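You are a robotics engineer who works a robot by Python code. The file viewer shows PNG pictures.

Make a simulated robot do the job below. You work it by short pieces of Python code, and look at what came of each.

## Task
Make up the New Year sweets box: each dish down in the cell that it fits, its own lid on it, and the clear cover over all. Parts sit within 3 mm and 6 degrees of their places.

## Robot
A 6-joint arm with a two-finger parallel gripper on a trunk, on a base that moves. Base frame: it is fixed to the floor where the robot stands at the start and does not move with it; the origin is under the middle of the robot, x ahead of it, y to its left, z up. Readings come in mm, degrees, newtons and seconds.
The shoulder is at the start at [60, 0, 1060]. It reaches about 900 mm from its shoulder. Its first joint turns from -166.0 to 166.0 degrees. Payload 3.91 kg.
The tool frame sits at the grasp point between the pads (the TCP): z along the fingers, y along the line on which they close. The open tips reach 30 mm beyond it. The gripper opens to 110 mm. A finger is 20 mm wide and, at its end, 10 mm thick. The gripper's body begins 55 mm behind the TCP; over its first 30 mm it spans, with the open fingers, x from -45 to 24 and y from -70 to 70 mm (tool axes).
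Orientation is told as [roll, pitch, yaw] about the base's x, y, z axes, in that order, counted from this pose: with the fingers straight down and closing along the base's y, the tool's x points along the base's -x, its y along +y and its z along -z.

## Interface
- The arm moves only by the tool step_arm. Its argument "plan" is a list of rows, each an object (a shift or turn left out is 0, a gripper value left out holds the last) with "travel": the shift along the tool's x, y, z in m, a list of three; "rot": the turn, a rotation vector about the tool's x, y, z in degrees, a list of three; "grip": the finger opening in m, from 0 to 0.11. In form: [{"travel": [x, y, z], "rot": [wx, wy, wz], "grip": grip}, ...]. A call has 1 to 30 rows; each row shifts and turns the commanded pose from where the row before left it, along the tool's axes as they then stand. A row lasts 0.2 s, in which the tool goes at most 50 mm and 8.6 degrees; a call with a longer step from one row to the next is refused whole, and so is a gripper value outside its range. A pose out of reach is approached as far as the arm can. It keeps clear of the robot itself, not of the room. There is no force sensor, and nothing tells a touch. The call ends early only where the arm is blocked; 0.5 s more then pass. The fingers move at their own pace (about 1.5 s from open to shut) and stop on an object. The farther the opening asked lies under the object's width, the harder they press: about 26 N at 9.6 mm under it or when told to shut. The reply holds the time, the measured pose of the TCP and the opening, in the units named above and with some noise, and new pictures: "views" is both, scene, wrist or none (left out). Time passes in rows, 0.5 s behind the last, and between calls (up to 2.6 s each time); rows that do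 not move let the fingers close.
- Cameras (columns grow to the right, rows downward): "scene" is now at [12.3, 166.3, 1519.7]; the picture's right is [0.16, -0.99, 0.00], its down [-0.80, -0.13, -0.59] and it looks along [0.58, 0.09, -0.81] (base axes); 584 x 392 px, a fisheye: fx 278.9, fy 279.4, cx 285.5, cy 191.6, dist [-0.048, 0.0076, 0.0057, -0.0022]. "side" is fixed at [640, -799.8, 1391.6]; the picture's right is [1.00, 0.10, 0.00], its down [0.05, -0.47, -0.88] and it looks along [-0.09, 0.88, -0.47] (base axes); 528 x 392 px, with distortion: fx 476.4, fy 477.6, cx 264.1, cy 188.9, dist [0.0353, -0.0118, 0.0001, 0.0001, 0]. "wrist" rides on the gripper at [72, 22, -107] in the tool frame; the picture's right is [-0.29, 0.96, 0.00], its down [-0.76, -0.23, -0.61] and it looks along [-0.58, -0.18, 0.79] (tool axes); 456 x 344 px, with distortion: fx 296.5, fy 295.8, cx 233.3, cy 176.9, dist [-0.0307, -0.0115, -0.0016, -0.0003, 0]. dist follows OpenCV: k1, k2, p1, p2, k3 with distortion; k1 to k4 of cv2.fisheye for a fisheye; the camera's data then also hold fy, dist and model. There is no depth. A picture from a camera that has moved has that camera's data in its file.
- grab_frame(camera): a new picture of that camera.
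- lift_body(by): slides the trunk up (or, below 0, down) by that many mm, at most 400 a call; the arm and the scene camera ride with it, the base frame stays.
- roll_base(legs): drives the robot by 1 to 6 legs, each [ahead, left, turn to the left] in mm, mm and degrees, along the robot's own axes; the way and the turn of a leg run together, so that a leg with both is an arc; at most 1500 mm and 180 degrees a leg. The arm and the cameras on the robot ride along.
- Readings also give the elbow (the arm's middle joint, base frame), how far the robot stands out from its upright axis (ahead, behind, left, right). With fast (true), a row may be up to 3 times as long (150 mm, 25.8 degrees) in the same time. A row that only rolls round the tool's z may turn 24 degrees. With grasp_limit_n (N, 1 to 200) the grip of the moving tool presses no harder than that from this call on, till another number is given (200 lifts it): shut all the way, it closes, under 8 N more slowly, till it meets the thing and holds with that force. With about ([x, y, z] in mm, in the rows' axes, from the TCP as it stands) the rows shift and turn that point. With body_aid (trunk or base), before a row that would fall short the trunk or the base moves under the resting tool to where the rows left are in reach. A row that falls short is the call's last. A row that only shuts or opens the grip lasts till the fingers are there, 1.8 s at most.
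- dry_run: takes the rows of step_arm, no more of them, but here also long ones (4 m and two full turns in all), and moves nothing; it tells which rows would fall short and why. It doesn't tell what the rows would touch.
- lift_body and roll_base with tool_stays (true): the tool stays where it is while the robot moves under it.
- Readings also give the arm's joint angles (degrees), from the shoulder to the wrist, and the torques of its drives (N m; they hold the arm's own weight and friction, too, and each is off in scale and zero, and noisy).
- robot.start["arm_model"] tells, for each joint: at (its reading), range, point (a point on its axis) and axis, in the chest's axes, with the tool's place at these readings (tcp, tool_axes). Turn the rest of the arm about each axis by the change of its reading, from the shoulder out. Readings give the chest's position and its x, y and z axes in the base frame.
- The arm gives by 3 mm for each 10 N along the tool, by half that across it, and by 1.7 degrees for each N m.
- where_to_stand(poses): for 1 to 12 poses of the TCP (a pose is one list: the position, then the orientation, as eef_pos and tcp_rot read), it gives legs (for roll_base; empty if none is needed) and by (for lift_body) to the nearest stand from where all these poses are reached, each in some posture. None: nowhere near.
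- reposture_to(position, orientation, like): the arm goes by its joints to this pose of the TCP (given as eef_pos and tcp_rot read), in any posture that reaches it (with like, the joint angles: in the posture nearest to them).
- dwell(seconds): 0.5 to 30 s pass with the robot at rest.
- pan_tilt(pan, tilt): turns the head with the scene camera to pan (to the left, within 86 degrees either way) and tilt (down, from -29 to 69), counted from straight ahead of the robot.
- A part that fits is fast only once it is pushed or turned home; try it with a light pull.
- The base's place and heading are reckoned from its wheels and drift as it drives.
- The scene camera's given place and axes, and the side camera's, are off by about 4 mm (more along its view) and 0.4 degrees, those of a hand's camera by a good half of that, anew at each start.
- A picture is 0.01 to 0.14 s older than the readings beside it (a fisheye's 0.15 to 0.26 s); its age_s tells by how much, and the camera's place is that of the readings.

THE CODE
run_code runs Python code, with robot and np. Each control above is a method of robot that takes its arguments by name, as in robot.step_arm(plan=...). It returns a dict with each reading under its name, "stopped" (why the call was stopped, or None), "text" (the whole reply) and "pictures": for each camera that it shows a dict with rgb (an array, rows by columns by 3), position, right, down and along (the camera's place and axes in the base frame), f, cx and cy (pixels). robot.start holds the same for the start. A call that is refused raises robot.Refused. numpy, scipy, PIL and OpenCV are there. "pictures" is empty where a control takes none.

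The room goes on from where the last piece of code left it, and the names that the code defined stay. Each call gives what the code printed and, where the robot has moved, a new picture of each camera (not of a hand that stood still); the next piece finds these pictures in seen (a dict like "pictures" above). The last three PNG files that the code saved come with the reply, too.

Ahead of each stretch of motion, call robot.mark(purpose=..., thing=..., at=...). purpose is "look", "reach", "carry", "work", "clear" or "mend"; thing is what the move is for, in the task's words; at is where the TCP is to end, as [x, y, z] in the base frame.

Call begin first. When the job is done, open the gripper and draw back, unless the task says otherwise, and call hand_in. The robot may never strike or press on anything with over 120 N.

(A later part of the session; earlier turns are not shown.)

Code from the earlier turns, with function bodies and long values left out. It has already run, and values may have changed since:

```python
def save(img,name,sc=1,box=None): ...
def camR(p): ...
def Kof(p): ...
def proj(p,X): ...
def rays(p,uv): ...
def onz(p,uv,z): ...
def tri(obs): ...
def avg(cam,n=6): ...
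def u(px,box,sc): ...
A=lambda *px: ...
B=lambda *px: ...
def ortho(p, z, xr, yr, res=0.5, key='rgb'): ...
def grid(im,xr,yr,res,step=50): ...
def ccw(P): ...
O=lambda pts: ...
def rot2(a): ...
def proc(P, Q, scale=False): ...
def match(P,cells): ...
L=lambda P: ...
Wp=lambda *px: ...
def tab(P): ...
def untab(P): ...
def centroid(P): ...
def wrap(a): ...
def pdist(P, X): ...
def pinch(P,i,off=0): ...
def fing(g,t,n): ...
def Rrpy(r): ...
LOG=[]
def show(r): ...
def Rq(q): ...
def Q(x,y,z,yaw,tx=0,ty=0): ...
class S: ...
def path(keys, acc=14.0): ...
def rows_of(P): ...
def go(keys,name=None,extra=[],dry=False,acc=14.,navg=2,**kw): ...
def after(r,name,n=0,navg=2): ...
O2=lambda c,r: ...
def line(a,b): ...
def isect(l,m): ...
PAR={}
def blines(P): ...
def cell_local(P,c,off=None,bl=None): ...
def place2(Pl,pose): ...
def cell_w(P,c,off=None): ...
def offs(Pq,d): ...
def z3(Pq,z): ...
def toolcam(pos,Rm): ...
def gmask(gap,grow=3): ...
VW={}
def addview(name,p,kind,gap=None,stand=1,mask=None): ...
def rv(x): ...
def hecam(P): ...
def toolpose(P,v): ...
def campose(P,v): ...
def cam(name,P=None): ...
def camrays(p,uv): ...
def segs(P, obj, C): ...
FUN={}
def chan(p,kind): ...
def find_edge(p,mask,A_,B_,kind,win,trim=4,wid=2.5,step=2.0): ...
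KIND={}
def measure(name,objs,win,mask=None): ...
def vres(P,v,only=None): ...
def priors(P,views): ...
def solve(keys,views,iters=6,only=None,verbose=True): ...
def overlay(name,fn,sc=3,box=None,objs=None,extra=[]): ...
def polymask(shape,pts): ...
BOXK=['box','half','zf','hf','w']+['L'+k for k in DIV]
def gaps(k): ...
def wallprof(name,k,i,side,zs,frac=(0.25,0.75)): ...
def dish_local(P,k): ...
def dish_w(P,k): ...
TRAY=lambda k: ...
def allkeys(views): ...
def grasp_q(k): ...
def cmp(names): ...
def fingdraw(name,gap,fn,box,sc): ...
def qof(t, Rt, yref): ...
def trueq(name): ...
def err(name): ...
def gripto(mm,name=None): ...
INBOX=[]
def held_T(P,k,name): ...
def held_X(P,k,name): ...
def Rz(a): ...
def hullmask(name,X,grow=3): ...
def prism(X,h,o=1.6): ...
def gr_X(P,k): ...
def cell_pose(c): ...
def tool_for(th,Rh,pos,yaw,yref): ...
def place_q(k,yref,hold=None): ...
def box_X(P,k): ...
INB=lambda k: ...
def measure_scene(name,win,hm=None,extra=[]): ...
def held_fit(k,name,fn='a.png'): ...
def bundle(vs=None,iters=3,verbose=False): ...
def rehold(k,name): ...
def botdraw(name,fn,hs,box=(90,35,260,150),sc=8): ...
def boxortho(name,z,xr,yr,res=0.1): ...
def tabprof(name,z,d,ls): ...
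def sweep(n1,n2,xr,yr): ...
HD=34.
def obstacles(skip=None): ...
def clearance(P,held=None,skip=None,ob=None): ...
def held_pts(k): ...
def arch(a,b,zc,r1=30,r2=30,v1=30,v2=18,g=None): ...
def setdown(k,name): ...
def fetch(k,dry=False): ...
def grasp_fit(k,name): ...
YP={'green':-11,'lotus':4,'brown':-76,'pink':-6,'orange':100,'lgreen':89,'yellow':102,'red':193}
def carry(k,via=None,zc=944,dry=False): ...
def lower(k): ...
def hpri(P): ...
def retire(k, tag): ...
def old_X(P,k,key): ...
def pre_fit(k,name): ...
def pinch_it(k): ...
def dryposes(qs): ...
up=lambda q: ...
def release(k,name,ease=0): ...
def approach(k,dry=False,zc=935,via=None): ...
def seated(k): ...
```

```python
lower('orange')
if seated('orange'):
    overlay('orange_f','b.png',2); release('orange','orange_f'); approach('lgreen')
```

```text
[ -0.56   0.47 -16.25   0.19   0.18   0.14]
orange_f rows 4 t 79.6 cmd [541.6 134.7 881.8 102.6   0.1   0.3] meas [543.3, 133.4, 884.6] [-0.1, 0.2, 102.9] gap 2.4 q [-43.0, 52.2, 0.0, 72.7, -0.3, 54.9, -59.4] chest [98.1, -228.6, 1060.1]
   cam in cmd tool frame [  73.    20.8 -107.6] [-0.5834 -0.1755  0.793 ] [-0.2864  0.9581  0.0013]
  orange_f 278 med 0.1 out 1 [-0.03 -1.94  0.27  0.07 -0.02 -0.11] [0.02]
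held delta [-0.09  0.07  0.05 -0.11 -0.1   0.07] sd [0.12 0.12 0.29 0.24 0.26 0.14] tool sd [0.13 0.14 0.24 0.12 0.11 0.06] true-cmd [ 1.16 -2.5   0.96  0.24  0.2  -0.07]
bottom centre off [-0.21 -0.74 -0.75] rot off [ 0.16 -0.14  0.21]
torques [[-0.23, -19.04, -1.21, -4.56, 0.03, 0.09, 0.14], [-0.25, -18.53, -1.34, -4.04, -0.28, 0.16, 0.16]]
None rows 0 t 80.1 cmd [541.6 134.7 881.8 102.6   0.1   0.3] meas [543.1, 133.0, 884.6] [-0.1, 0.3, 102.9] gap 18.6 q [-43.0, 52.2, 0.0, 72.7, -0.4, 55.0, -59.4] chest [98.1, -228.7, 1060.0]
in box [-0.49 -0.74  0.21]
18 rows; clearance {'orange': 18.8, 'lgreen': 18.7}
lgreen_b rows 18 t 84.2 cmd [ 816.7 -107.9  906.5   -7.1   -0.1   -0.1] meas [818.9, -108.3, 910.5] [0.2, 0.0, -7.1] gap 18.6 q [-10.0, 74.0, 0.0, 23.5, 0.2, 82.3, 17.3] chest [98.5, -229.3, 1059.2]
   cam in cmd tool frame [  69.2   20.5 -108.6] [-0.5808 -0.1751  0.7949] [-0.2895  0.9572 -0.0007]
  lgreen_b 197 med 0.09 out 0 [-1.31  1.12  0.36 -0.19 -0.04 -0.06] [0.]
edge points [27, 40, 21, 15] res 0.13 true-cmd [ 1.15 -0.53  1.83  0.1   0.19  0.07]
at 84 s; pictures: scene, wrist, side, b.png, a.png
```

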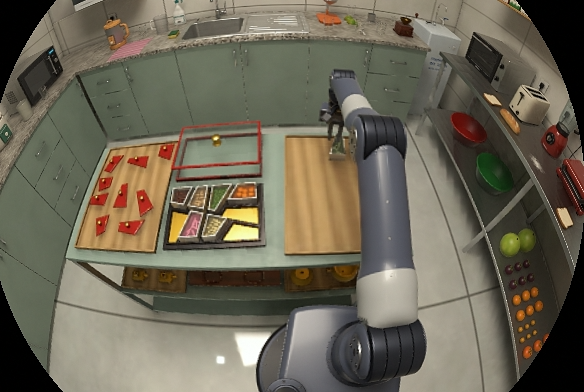

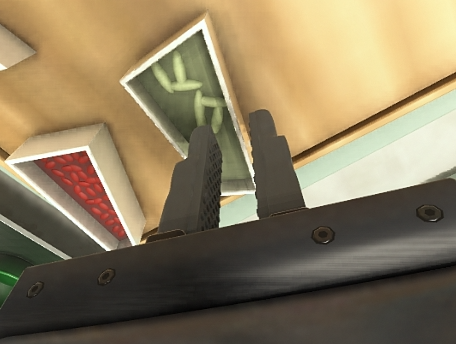

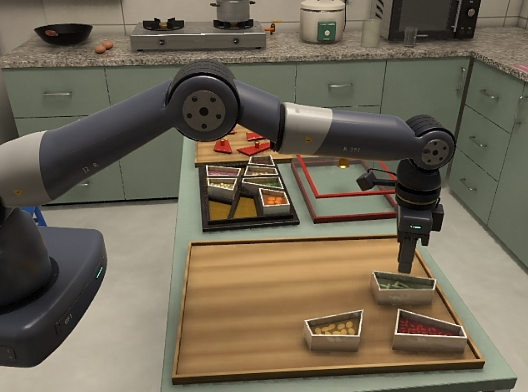

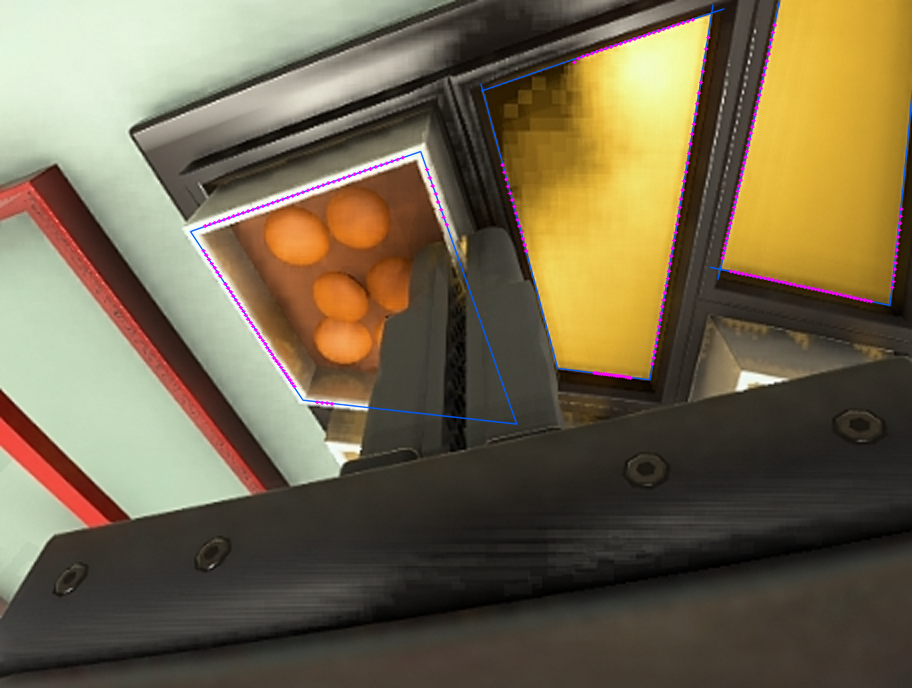

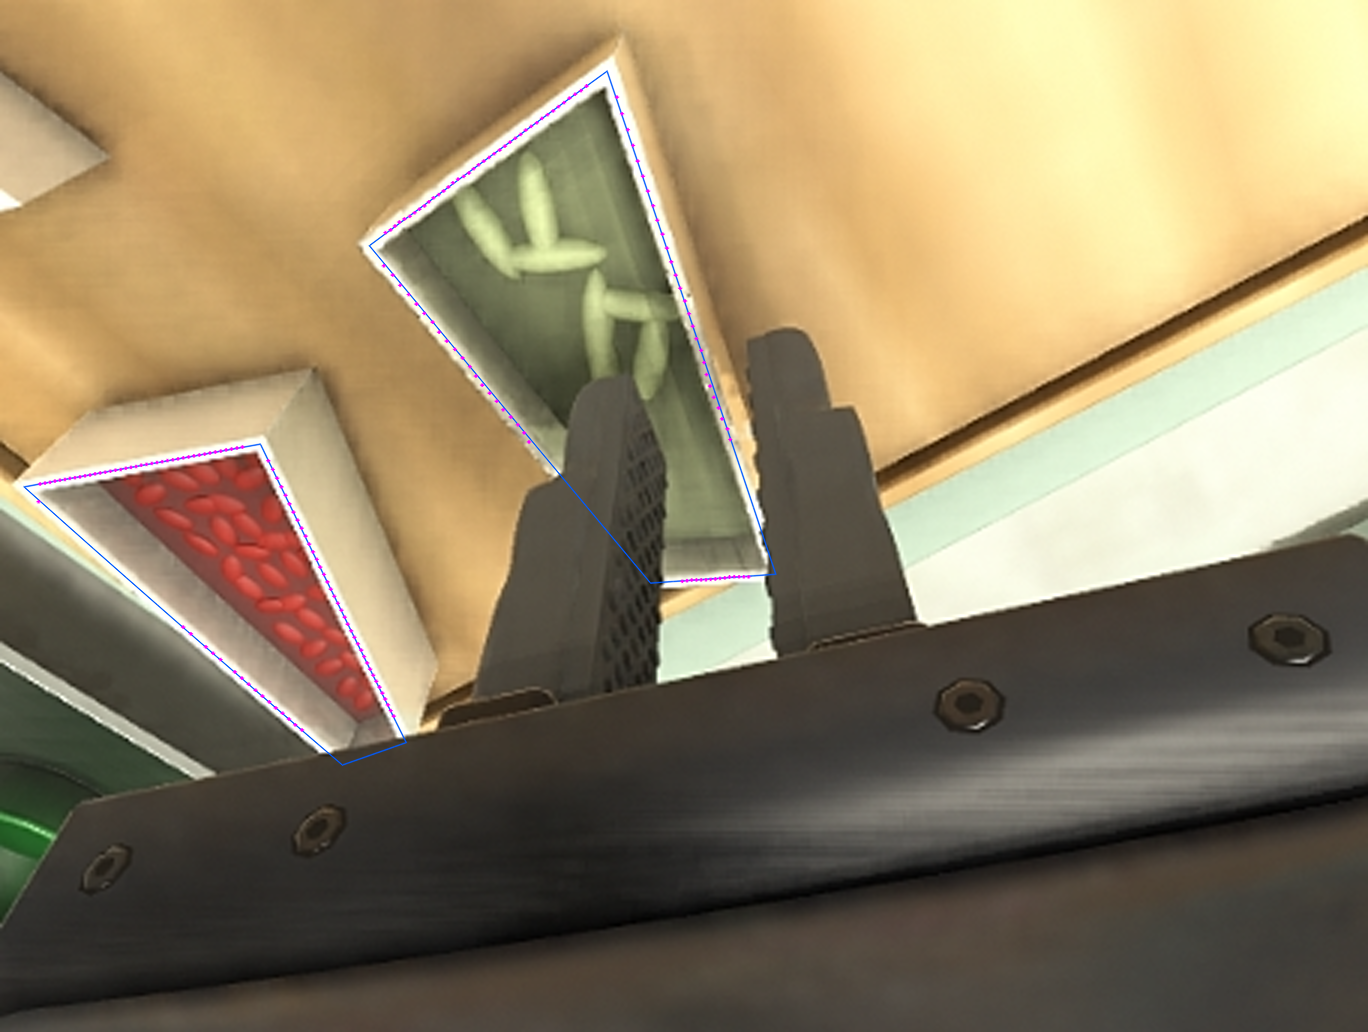

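```python
bundle(); print({k:PAR['B'+k].round(2) for k in INBOX})
if pinch_it('lgreen'):
    overlay('lgreen_c','b.png',2); carry('lgreen',zc=952)
```

```text
{'box': array([489.51, 218.79,   0.25]), 'half': array([ 94.88, 139.91]), 'zf': array([828.37]), 'hf': array([7.27]), 'w': array([6.1]), 'zr': array([857.77]), 'he': array([ 0.17, -1.31,  4.58, -0.17, -0.01, -0.03]), 'gapd': array([2.34]), 'hd': array([33.27])}
{'tan': array([-0.13, -0.51,  0.13]), 'green': array([-0.25, -0.82,  0.06]), 'lotus': array([ 0.41, -0.3 , -0.  ]), 'brown': array([ 0.59, -0.1 , -0.05]), 'pink': array([ 0.27, -0.54,  0.04]), 'orange': array([-0.49, -0.74,  0.21])}
lgreen_c rows 6 t 86.1 cmd [ 816.6 -108.2  877.9   -7.1   -0.1   -0.1] meas [819.5, -109.8, 879.3] [0.2, 0.0, -7.1] gap 2.3 q [-9.9, 76.0, 0.0, 24.6, 0.1, 79.3, 17.2] chest [98.5, -229.3, 1059.1]
   cam in cmd tool frame [  71.    19.8 -106.8] [-0.5799 -0.1773  0.7952] [-0.2892  0.9573  0.0026]
  lgreen_c 123 med 0.07 out 0 [ 1.21  0.75  0.05  0.   -0.03  0.09] [0.]
dish moved by [-0.   -0.82  0.26] true-cmd [ 1.59 -1.66 -0.37  0.27  0.17  0.18]
rim in tool [[-56.4, 0.2, 19.6], [51.0, -0.1, 19.8], [37.2, -49.5, 19.9], [-50.7, -27.6, 19.7]]
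[-0.32, -23.2, -1.23, -5.93, 0.08, 0.11, 0.15]
19 rows; clearance {'orange': 13.9, 'green': 12.1, 'lotus': 12.5}
lgreen_e rows 19 t 90.3 cmd [485.2 134.  897.4  88.6  -0.    0. ] meas [485.5, 133.3, 899.6] [0.0, 0.0, 88.5] gap 2.3 q [-47.3, 46.0, 0.0, 81.9, 0.0, 52.0, -41.0] chest [98.5, -228.3, 1059.4]
   cam in cmd tool frame [  74.1   19.4 -106.9] [-0.5807 -0.1769  0.7947] [-0.2905  0.9569  0.0008]
  lgreen_e 319 med 0.07 out 0 [-1.24 -0.18  0.22  0.02  0.04 -0.02] [0.14]
held delta [-0.02 -0.07 -0.12  0.03 -0.09  0.12] sd [0.1  0.13 0.29 0.27 0.31 0.14] tool sd [0.13 0.12 0.12 0.11 0.08 0.06] true-cmd [ 1.32 -2.57 -0.04  0.08  0.05  0.12]
bottom centre off [ 0.46 -1.59 15.37] rot off [ 0.07  0.02 -0.19]
at 90 s; pictures: scene, wrist, side, b.png, a.png
```

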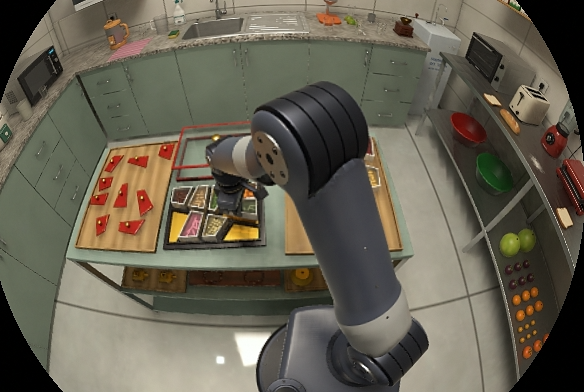

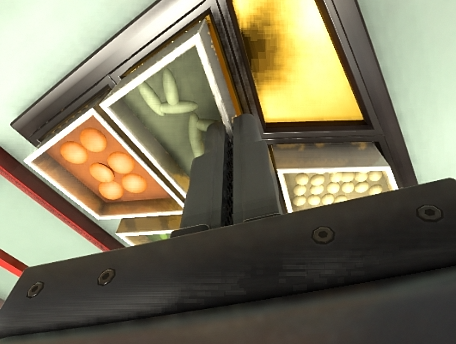

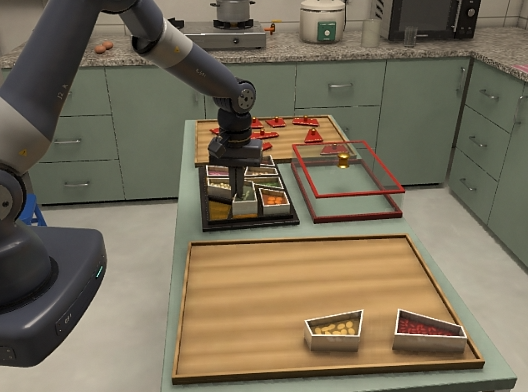

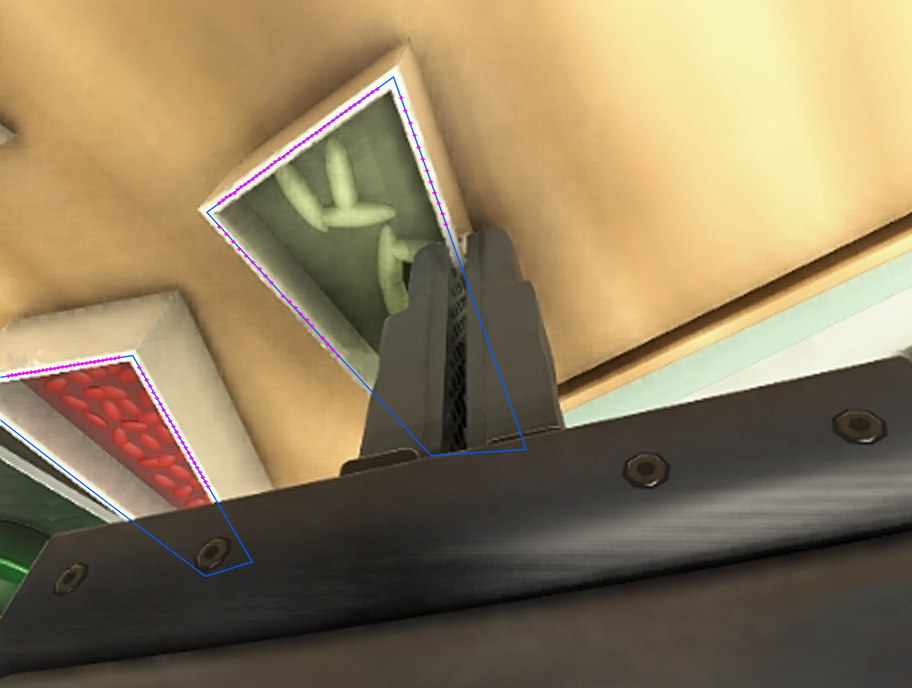

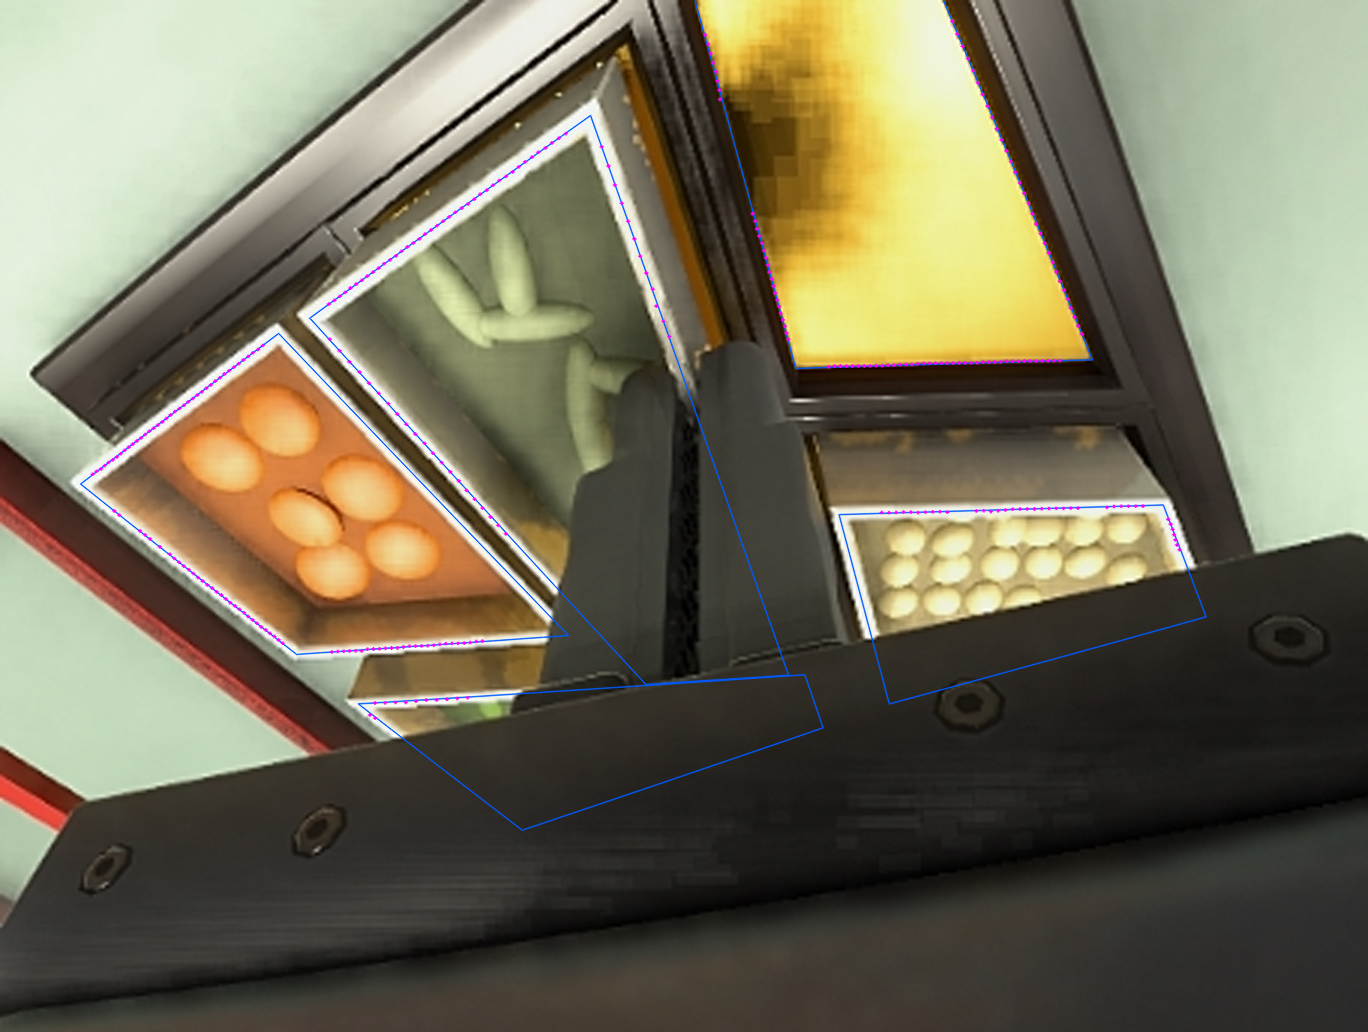

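```python
def lower(k):
    pq=place_q(k,YP[k],S.h)-err(k+'_e')+[0,0.35,0,0,0,0]; print((pq-S.q).round(2))
    go([dict(q=pq+[0,0,12,0,0,0],v=8,r=3),dict(q=pq+[0,0,-0.8,0,0,0],v=5)],k+'_f')
    S.h=held_fit(k,k+'_f'); print('torques',[r['joint torques'] for r in LOG[-2:]])
E0=np.r_[1.1,-1.4,0.6,0.15,0.1,0.1]
lower('lgreen')
if seated('lgreen'):
    overlay('lgreen_f','b.png',2); release('lgreen','lgreen_f'); approach('yellow')
```

```text
[ -0.48   1.95 -15.38   0.19   0.03   0.07]
lgreen_f rows 4 t 91.6 cmd [484.7 135.9 881.2  88.8   0.    0.1] meas [487.1, 133.5, 885.1] [0.0, 0.0, 88.5] gap 2.3 q [-47.5, 47.8, 0.0, 81.9, 0.0, 50.2, -40.9] chest [98.4, -228.3, 1059.5]
   cam in cmd tool frame [  74.3   21.5 -107.9] [-0.5818 -0.1778  0.7936] [-0.2928  0.9562 -0.0003]
  lgreen_f 327 med 0.08 out 0 [ 1.04 -0.74  0.15  0.02 -0.02 -0.06] [0.1]
held delta [-0.02 -0.07 -0.11  0.03 -0.09  0.09] sd [0.1  0.13 0.29 0.27 0.31 0.14] tool sd [0.09 0.1  0.09 0.11 0.07 0.06] true-cmd [ 1.62 -3.08  1.02 -0.09  0.08  0.01]
bottom centre off [ 0.32 -0.1   0.26] rot off [ 0.1  -0.03 -0.14]
torques [[-0.57, -17.44, -1.31, -4.45, -0.04, 0.12, 0.19], [0.23, -16.88, -1.3, -4.25, -0.1, 0.0, 0.17]]
None rows 0 t 92.2 cmd [484.7 135.9 881.2  88.8   0.    0.1] meas [487.0, 132.8, 882.2] [0.0, 0.1, 88.5] gap 18.4 q [-47.5, 47.8, 0.0, 82.0, 0.0, 50.2, -40.9] chest [98.5, -228.3, 1059.4]
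in box [ 0.25 -0.23 -0.15]
14 rows; clearance {'lgreen': 17.0, 'yellow': 18.8}
yellow_b rows 14 t 95.5 cmd [ 692.  -222.9  906.7   20.1   -0.1   -0.1] meas [692.9, -224.2, 909.0] [-0.1, -0.1, 20.1] gap 18.4 q [-0.2, 50.6, 0.0, 70.5, 0.0, 58.7, -19.6] chest [98.8, -229.1, 1058.9]
   cam in cmd tool frame [  72.3   20.3 -108.2] [-0.5822 -0.18    0.7929] [-0.2909  0.9568  0.0036]
  yellow_b 102 med 0.11 out 0 [-0.06  1.1   0.43  0.02  0.   -0.03] [0.]
edge points [26, 30, 33, 13] res 0.11 true-cmd [ 0.43 -1.03  1.73  0.04  0.27  0.02]
at 95 s; pictures: scene, wrist, side, b.png, a.png
```

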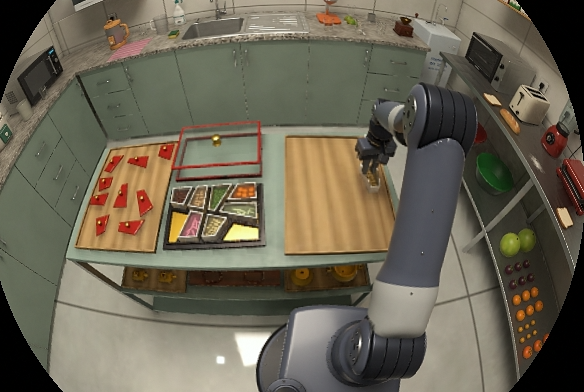

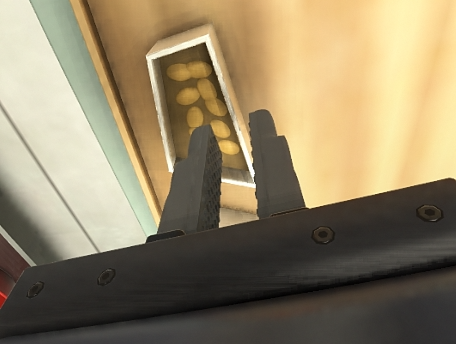

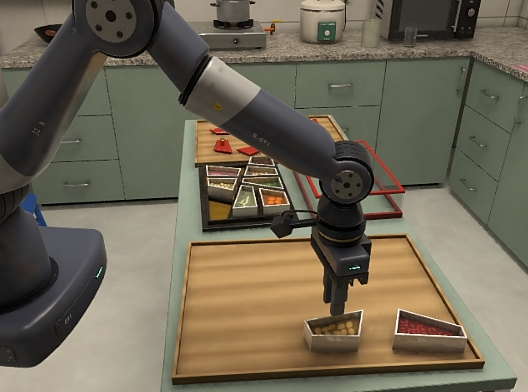

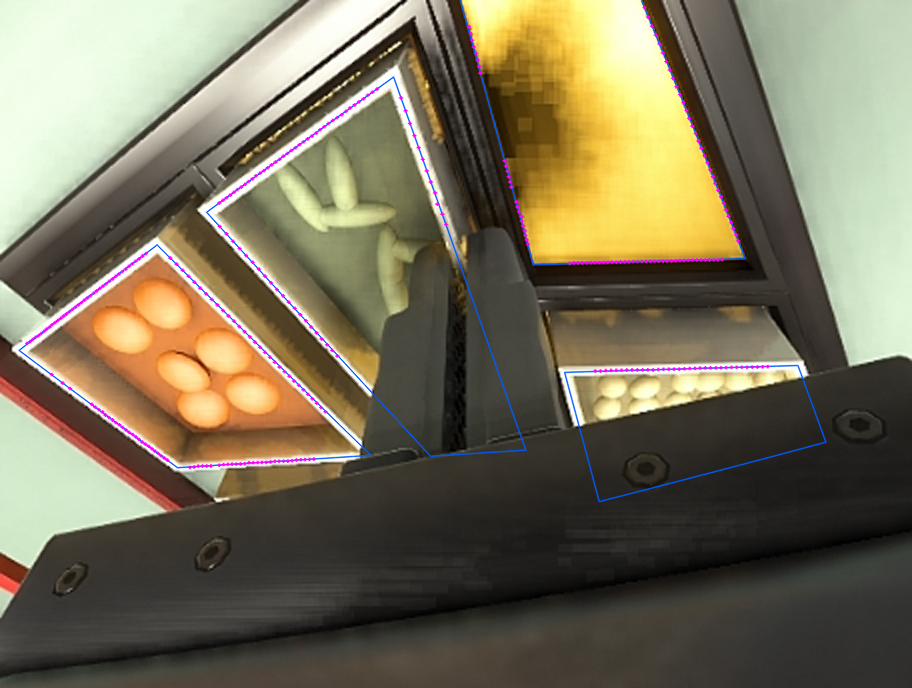

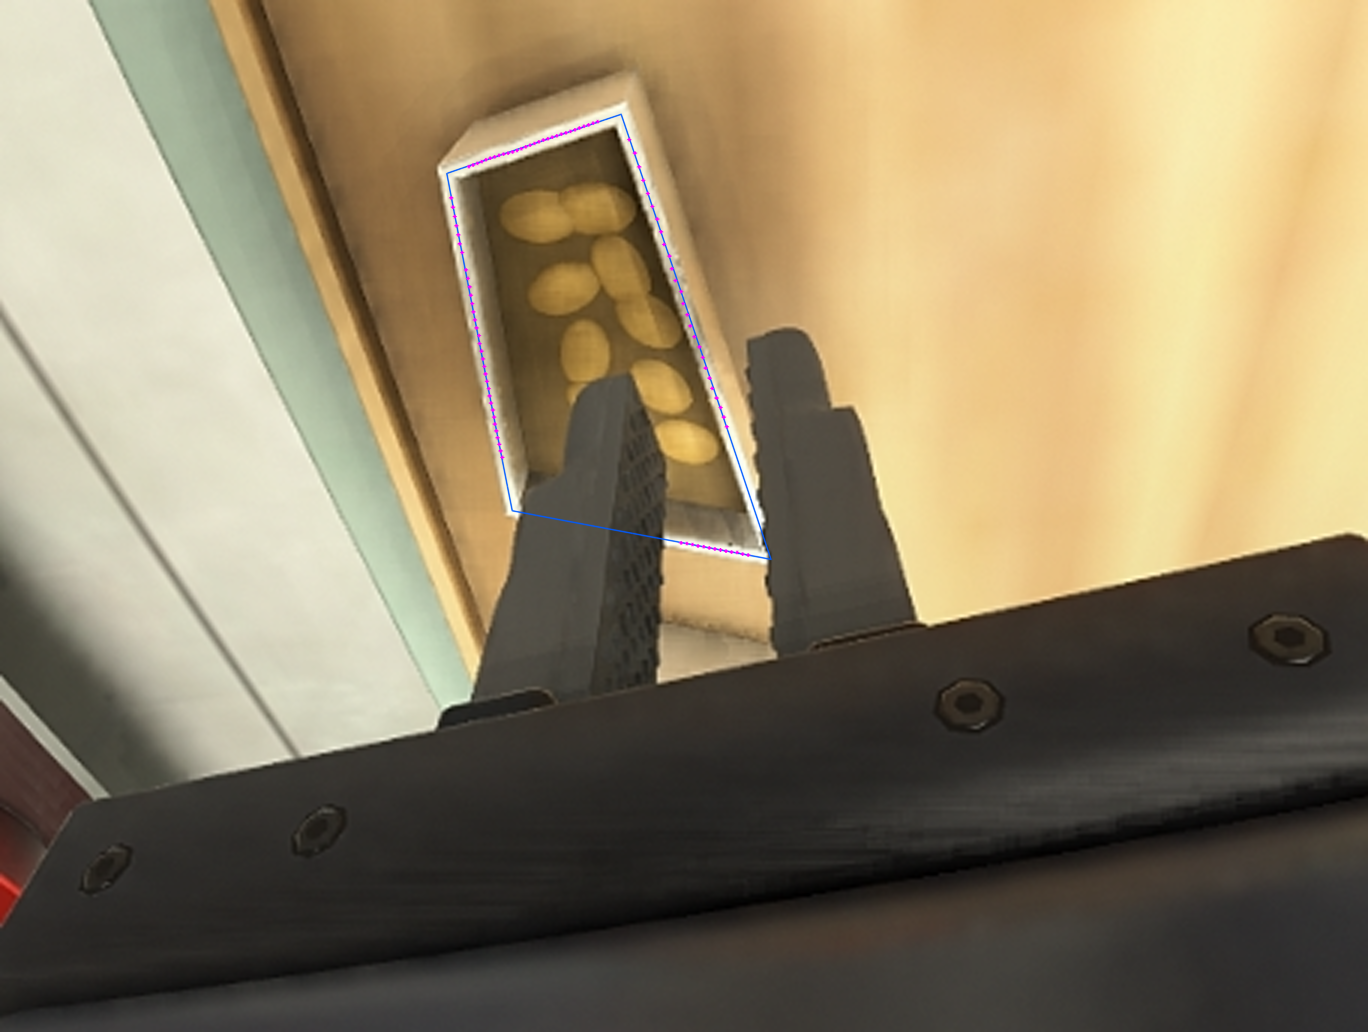

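```python
PAR['plate']=np.array([105.5,150.8,828.])
def plate_X(P): a,b,z=P['plate']; return z3(place2(np.array([[-a,-b],[a,-b],[a,b],[-a,b]]),P['box']),z)
FUN['plate']=plate_X; KIND['plate']='dark'; PLATE=('fun','plate')
_chan=chan
def chan(p,kind):
    if kind=='dark': return -p['rgbf'][...,1]*1.0+0.5*p['rgbf'][...,0]
    return _chan(p,kind)
def measure_plate(name,win,m):
    measure(name,[PLATE],win,m)
    if PLATE not in VW[name]['meas']: return
    C=cam(name)['position']; X=plate_X(PAR)
    for i,mm in enumerate(VW[name]['meas'][PLATE]):
        l=line(X[i,:2],X[(i+1)%4,:2])
        if l[:2]@C[:2]-l[2]>-3: mm['uv']=np.zeros((0,2)); mm['r']=np.zeros((0,3))
        mm['kind']='rim'
def solid_mask(name,m=None,h=HD,top=0):
    m=np.zeros(VW[name]['mask'].shape,bool) if m is None else m.copy()
    for k in INBOX: m|=hullmask(name,prism(box_X(PAR,k)+[0,0,top],h+top))
    return m
inb=list(INBOX)
for n in ['box1','tan_a','tan_b','tan_d','tan_e','tan_f','green_e','lotus_e','brown_e','pink_e','orange_e','lgreen_e']:
    k=n.split('_')[0]; m=None
    if 'H'+n in PAR: m=hullmask(n,prism(held_X(PAR,k,n),HD),5)
    INBOX[:]=inb[:inb.index(k)] if k in inb else []
    measure_plate(n,2.5,solid_mask(n,m))
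INBOX[:]=inb
BOXK.append('plate'); bundle(verbose=False); print(PAR['plate'],S.sd['plate'],{k:PAR['B'+k].round(2) for k in INBOX})
print({n:(len(vres(PAR,VW[n],[PLATE])),np.round(np.median(np.abs(vres(PAR,VW[n],[PLATE]))),2)) for n in VW if PLATE in VW[n]['meas'] and len(vres(PAR,VW[n],[PLATE]))})
_ms=measure_scene
def measure_scene(name,win,hm=None,extra=[]):
    _ms(name,win,hm,extra); measure_plate(name,win,solid_mask(name,hm))
if pinch_it('yellow'):
    overlay('yellow_c','b.png',2); carry('yellow',zc=944)
```

```text
{'box': array([489.54, 218.82,   0.25]), 'half': array([ 94.88, 139.92]), 'zf': array([828.31]), 'hf': array([7.27]), 'w': array([6.11]), 'zr': array([857.7]), 'he': array([ 0.15, -1.26,  4.62, -0.16, -0.01, -0.02]), 'gapd': array([2.34]), 'hd': array([33.25])}
[107.90969531 153.03563905 826.7088758 ] [0.25503162 0.25733203 0.37288594] {'tan': array([-0.11, -0.52,  0.13]), 'green': array([ 0.27, -0.41,  0.05]), 'lotus': array([ 0.42, -0.3 , -0.03]), 'brown': array([ 0.58, -0.1 , -0.04]), 'pink': array([ 0.27, -0.54,  0.04]), 'orange': array([-0.32, -0.45,  0.25]), 'lgreen': array([ 0.25, -0.23, -0.15])}
{'box1': (92, np.float64(0.07)), 'tan_a': (1, np.float64(0.05)), 'tan_b': (2, np.float64(0.04)), 'tan_d': (19, np.float64(0.04)), 'tan_e': (13, np.float64(0.03)), 'tan_f': (17, np.float64(0.1)), 'green_e': (27, np.float64(0.04)), 'lotus_e': (21, np.float64(0.05)), 'brown_e': (14, np.float64(0.03)), 'lgreen_e': (2, np.float64(0.38))}
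yellow_c rows 6 t 97.1 cmd [ 692.5 -223.3  877.8   20.3   -0.2   -0. ] meas [693.9, -225.0, 879.8] [-0.1, 0.0, 20.1] gap 2.4 q [-0.1, 53.6, 0.0, 70.7, -0.1, 55.6, -19.8] chest [98.9, -229.2, 1058.9]
   cam in cmd tool frame [  71.    19.7 -108.9] [-0.5808 -0.1811  0.7936] [-0.292   0.9564  0.0046]
  yellow_c 83 med 0.12 out 0 [-0.23  0.25 -0.37  0.02 -0.   -0.  ] [0.]
dish moved by [ 1.07 -1.16  0.09] true-cmd [ 1.51 -2.21  1.55  0.01  0.32  0.1 ]
rim in tool [[-51.6, -0.1, 21.6], [44.8, -0.4, 21.7], [44.7, -31.2, 21.8], [-22.5, -49.5, 21.8]]
[-0.67, -18.8, -1.34, -4.54, 0.12, 0.05, 0.17]
17 rows; clearance {'lgreen': 15.4, 'lotus': 12.7}
yellow_e rows 17 t 101.0 cmd [425.8 114.8 899.4 104.   -0.   -0. ] meas [428.0, 114.0, 901.0] [0.2, 0.0, 103.8] gap 2.6 q [-51.3, 39.9, 0.0, 93.3, 0.2, 46.8, -52.4] chest [99.4, -227.7, 1059.0]
   cam in cmd tool frame [  72.8   20.8 -106.9] [-0.5809 -0.1752  0.7949] [-0.2933  0.956  -0.0036]
  yellow_e 348 med 0.11 out 0 [ 0.1  -2.29  0.46  0.06 -0.22 -0.05] [0.]
held delta [ 0.06  0.02 -0.13  0.12  0.    0.17] sd [0.1  0.12 0.31 0.3  0.32 0.15] tool sd [0.14 0.13 0.31 0.1  0.09 0.07] true-cmd [ 1.26 -2.97  0.24 -0.12  0.08  0.08]
bottom centre off [ 0.24 -1.75 15.81] rot off [ 0.04 -0.1  -0.43]
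at 101 s; pictures: scene, wrist, side, b.png, a.png
```

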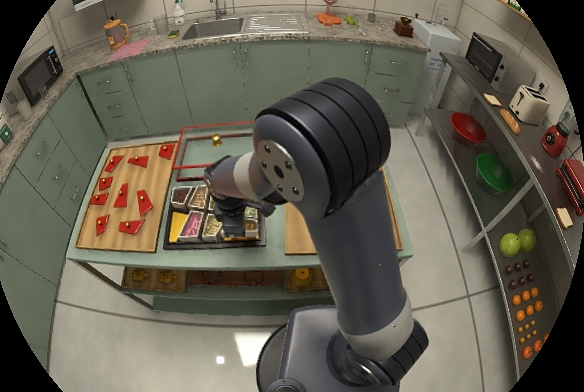

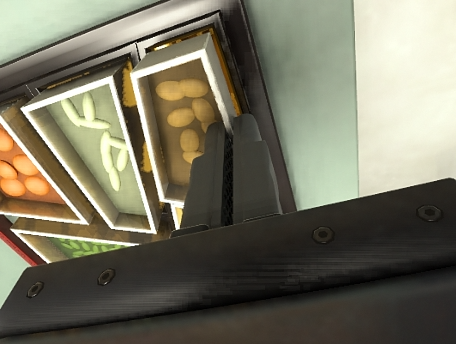

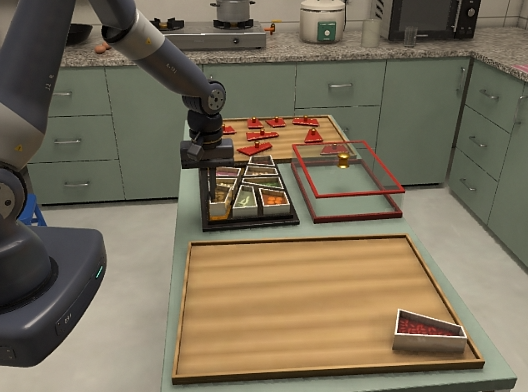

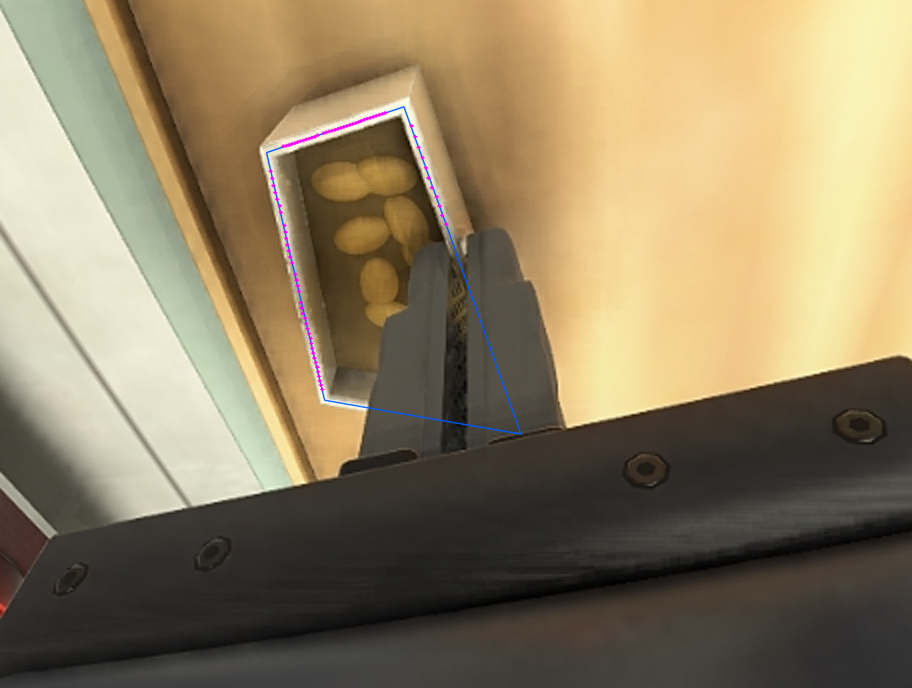

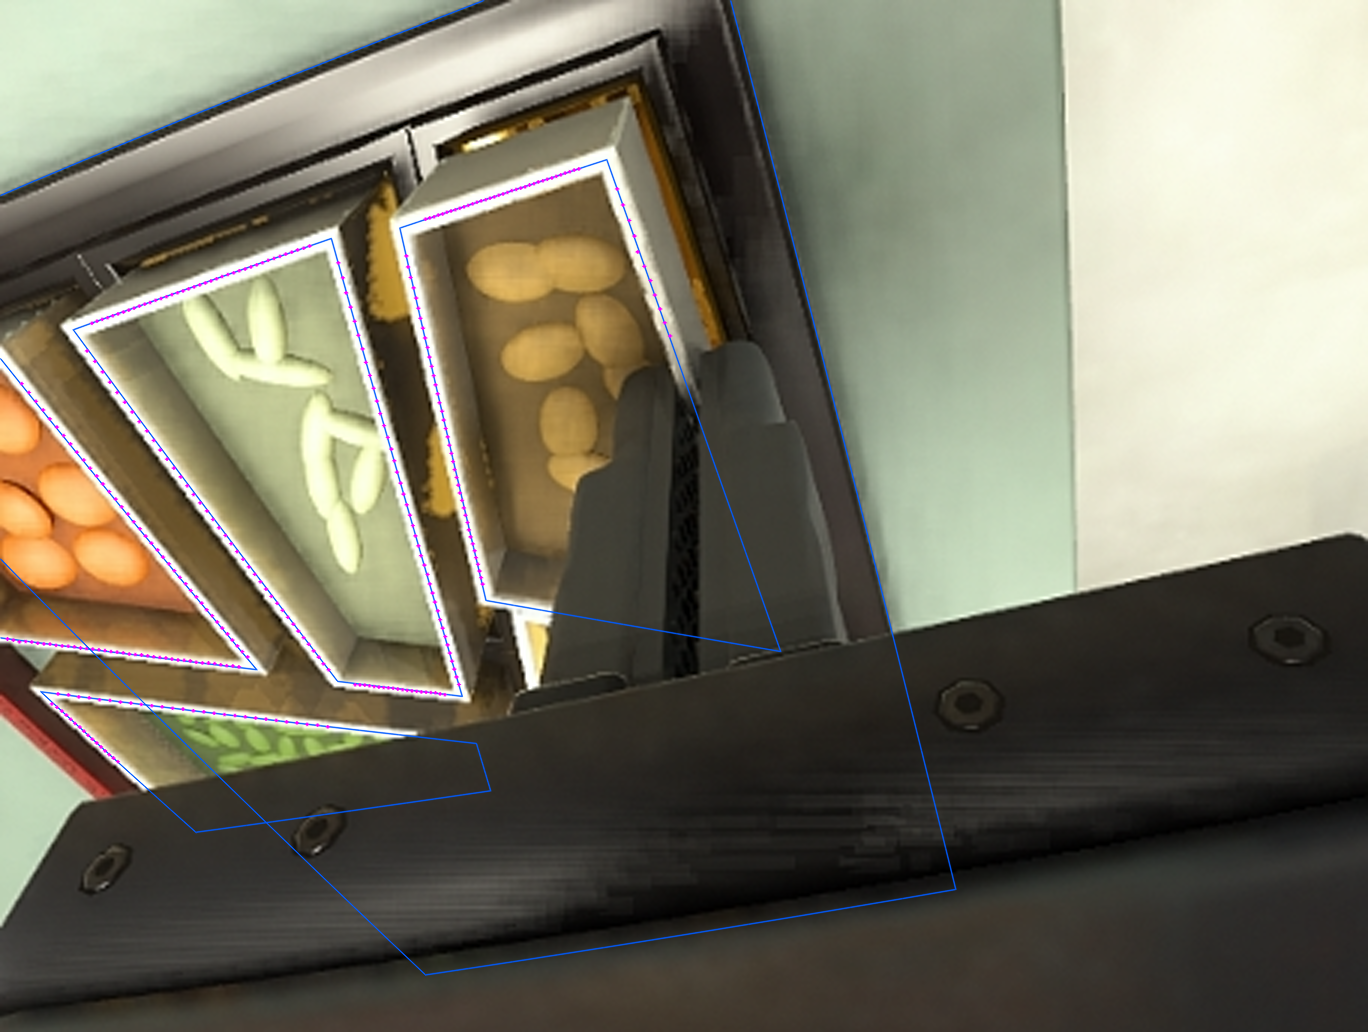

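```python
lower('yellow')
if seated('yellow'):
    overlay('yellow_f','b.png',2); release('yellow','yellow_f'); approach('red')
```

```text
[ -0.11   1.99 -15.78   0.43  -0.1    0.01]
yellow_f rows 4 t 102.2 cmd [425.7 116.8 882.8 104.4  -0.1  -0. ] meas [428.8, 114.8, 885.2] [0.2, -0.1, 104.3] gap 2.6 q [-51.4, 42.1, 0.0, 93.2, 0.2, 44.8, -52.8] chest [99.4, -227.8, 1059.0]
   cam in cmd tool frame [  73.6   19.6 -109. ] [-0.5811 -0.1768  0.7945] [-0.2927  0.9563 -0.0013]
  yellow_f 288 med 0.1 out 0 [-0.96 -1.88 -1.05  0.07  0.01  0.04] [0.]
held delta [ 0.05  0.01 -0.13  0.13 -0.01  0.18] sd [0.1  0.12 0.31 0.3  0.32 0.15] tool sd [0.15 0.13 0.36 0.1  0.11 0.08] true-cmd [ 1.78 -3.03  0.8   0.01 -0.01  0.01]
bottom centre off [ 0.4   0.38 -0.26] rot off [0.06 0.1  0.11]
torques [[-0.54, -15.68, -1.3, -3.42, -0.03, -0.01, 0.19], [-0.58, -15.53, -1.35, -3.43, 0.12, -0.1, 0.17]]
None rows 0 t 102.7 cmd [425.7 116.8 882.8 104.4  -0.1  -0. ] meas [428.4, 114.6, 885.6] [0.2, -0.1, 104.3] gap 18.2 q [-51.5, 42.0, 0.0, 93.2, 0.2, 44.9, -52.8] chest [99.4, -227.8, 1059.1]
in box [0.53 0.22 0.11]
17 rows; clearance {'yellow': 20.2, 'red': 18.9}
red_b rows 17 t 107.1 cmd [ 833.8 -249.3  906.6    2.3   -0.1   -0.1] meas [837.1, -252.5, 908.6] [0.1, -0.2, 2.3] gap 18.2 q [2.2, 76.2, 0.0, 19.2, 0.2, 84.5, -4.3] chest [99.3, -229.3, 1060.5]
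   cam in cmd tool frame [  69.6   19.5 -108.6] [-0.5809 -0.1753  0.7949] [-0.2887  0.9574  0.0001]
  red_b 87 med 0.07 out 0 [-0.48  0.56 -0.49  0.02  0.01 -0.03] [0.]
edge points [0, 22, 40, 25] res 0.07 true-cmd [ 1.82 -1.68  0.94  0.18  0.03  0.16]
at 107 s; pictures: scene, wrist, side, b.png, a.png
```

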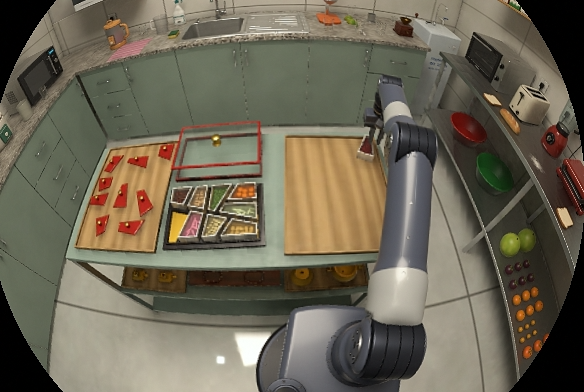

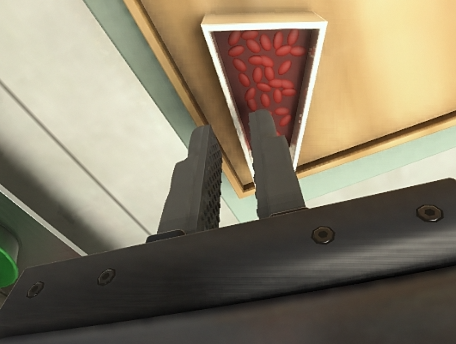

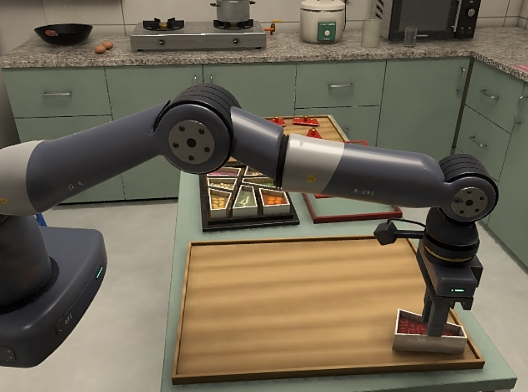

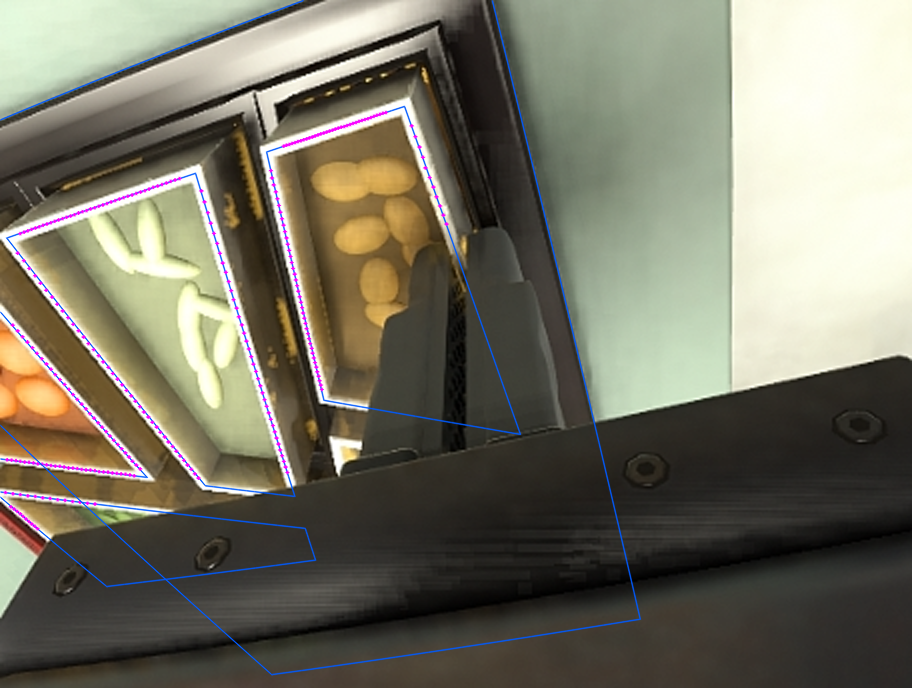

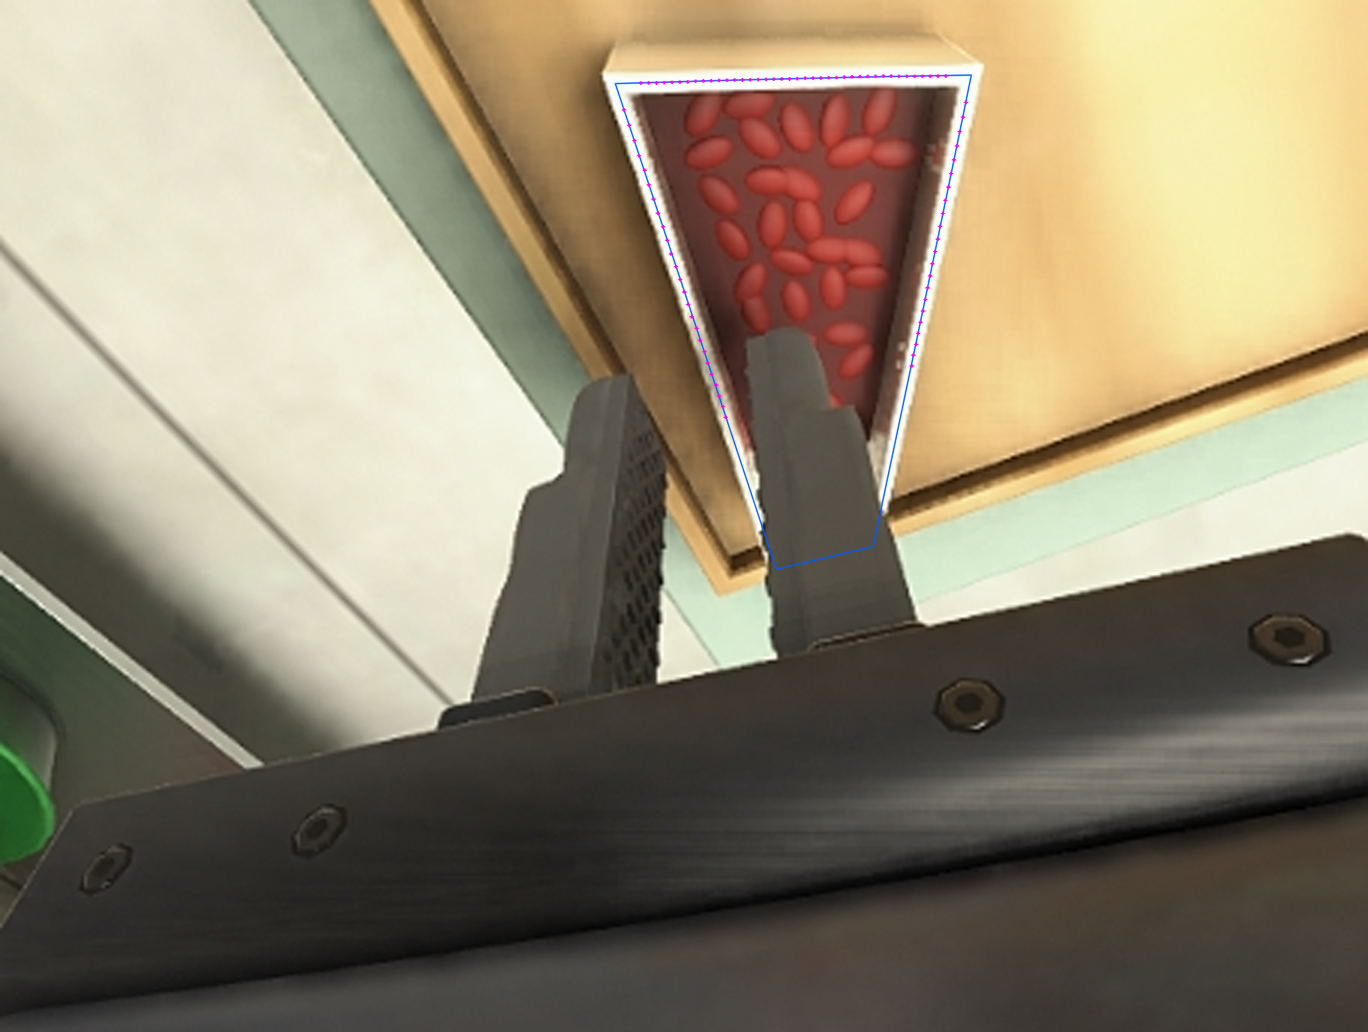

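```python
bundle(); print({k:PAR['B'+k].round(2) for k in INBOX})
if pinch_it('red'):
    k='red'; pq=place_q(k,YP[k]); hv=pq-E0+[0,0.5,16,0,0,0]; q0=S.q.copy()
    def mix(a,b,f_,z): q=a+(b-a)*f_; q[2]=z; return q
    ksr=[dict(q=mix(q0,hv,0,912),r=18,v=26),dict(q=mix(q0,hv,0.45,962),r=120),dict(q=mix(q0,hv,1,950),r=26),dict(q=hv,v=16)]
    P=path(ksr,12); print(len(P)-1,clearance(P,held_pts(k))); go(ksr,dry=True,acc=12); print(P[[0,1,2,3,4,-6,-5,-4,-3,-2,-1]].round(1))
```

```text
{'box': array([489.51, 218.91,   0.25]), 'half': array([ 94.89, 139.93]), 'zf': array([828.39]), 'hf': array([7.27]), 'w': array([6.11]), 'zr': array([857.71]), 'he': array([ 0.23, -1.25,  4.58, -0.16, -0.02, -0.02]), 'gapd': array([2.33]), 'hd': array([33.26])}
{'tan': array([-0.12, -0.5 ,  0.12]), 'green': array([ 0.16, -0.02, -0.25]), 'lotus': array([ 0.41, -0.29, -0.03]), 'brown': array([ 0.59, -0.1 , -0.05]), 'pink': array([ 0.27, -0.54,  0.04]), 'orange': array([-0.3 , -0.36,  0.22]), 'lgreen': array([ 0.79,  0.51, -0.16]), 'yellow': array([0.53, 0.22, 0.11])}
red_c rows 6 t 108.9 cmd [ 833.3 -249.2  878.3    2.3   -0.1   -0.1] meas [835.0, -250.6, 879.6] [0.1, -0.1, 2.3] gap 2.3 q [2.1, 77.7, 0.0, 21.1, 0.2, 81.1, -4.3] chest [99.3, -229.4, 1060.5]
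   cam in cmd tool frame [  71.4   19.8 -108.3] [-0.5802 -0.1751  0.7954] [-0.289   0.9574 -0.0001]
  red_c 82 med 0.07 out 0 [ 0.04  0.07 -0.61 -0.02  0.01 -0.  ] [0.]
dish moved by [-0.18 -0.31  0.03] true-cmd [ 0.48 -1.87  0.5   0.19  0.04  0.2 ]
rim in tool [[-56.1, -0.2, 21.0], [-56.1, 21.7, 21.0], [32.4, 53.4, 21.1], [47.3, -0.2, 21.1]]
[-0.35, -23.67, -1.22, -5.82, 0.08, 0.06, 0.16]
30 {'tan': 15.2, 'pink': 15.8, 'brown': 15.7}
30 every row is in reach
[[ 833.3 -249.2  878.3    2.3   -0.1   -0.1    0. ]
 [ 833.3 -249.2  884.9    2.3   -0.1   -0.1    0. ]
 [ 832.8 -248.4  902.8    2.5   -0.1   -0.1    0. ]
 [ 822.8 -234.   914.9    7.2   -0.1   -0.1    0. ]
 [ 807.6 -211.8  919.    14.4   -0.1   -0.1    0. ]
 [ 453.5  301.5  951.4  181.4   -0.1   -0.     0. ]
 [ 438.2  323.8  950.6  188.7   -0.1   -0.     0. ]
 [ 427.8  338.8  939.   193.6   -0.1   -0.     0. ]
 [ 426.6  340.6  920.5  194.1   -0.1   -0.     0. ]
 [ 426.6  340.6  905.5  194.1   -0.1   -0.     0. ]
 [ 426.6  340.6  898.9  194.1   -0.1   -0.     0. ]]
at 109 s; pictures: scene, wrist, side, a.png
```

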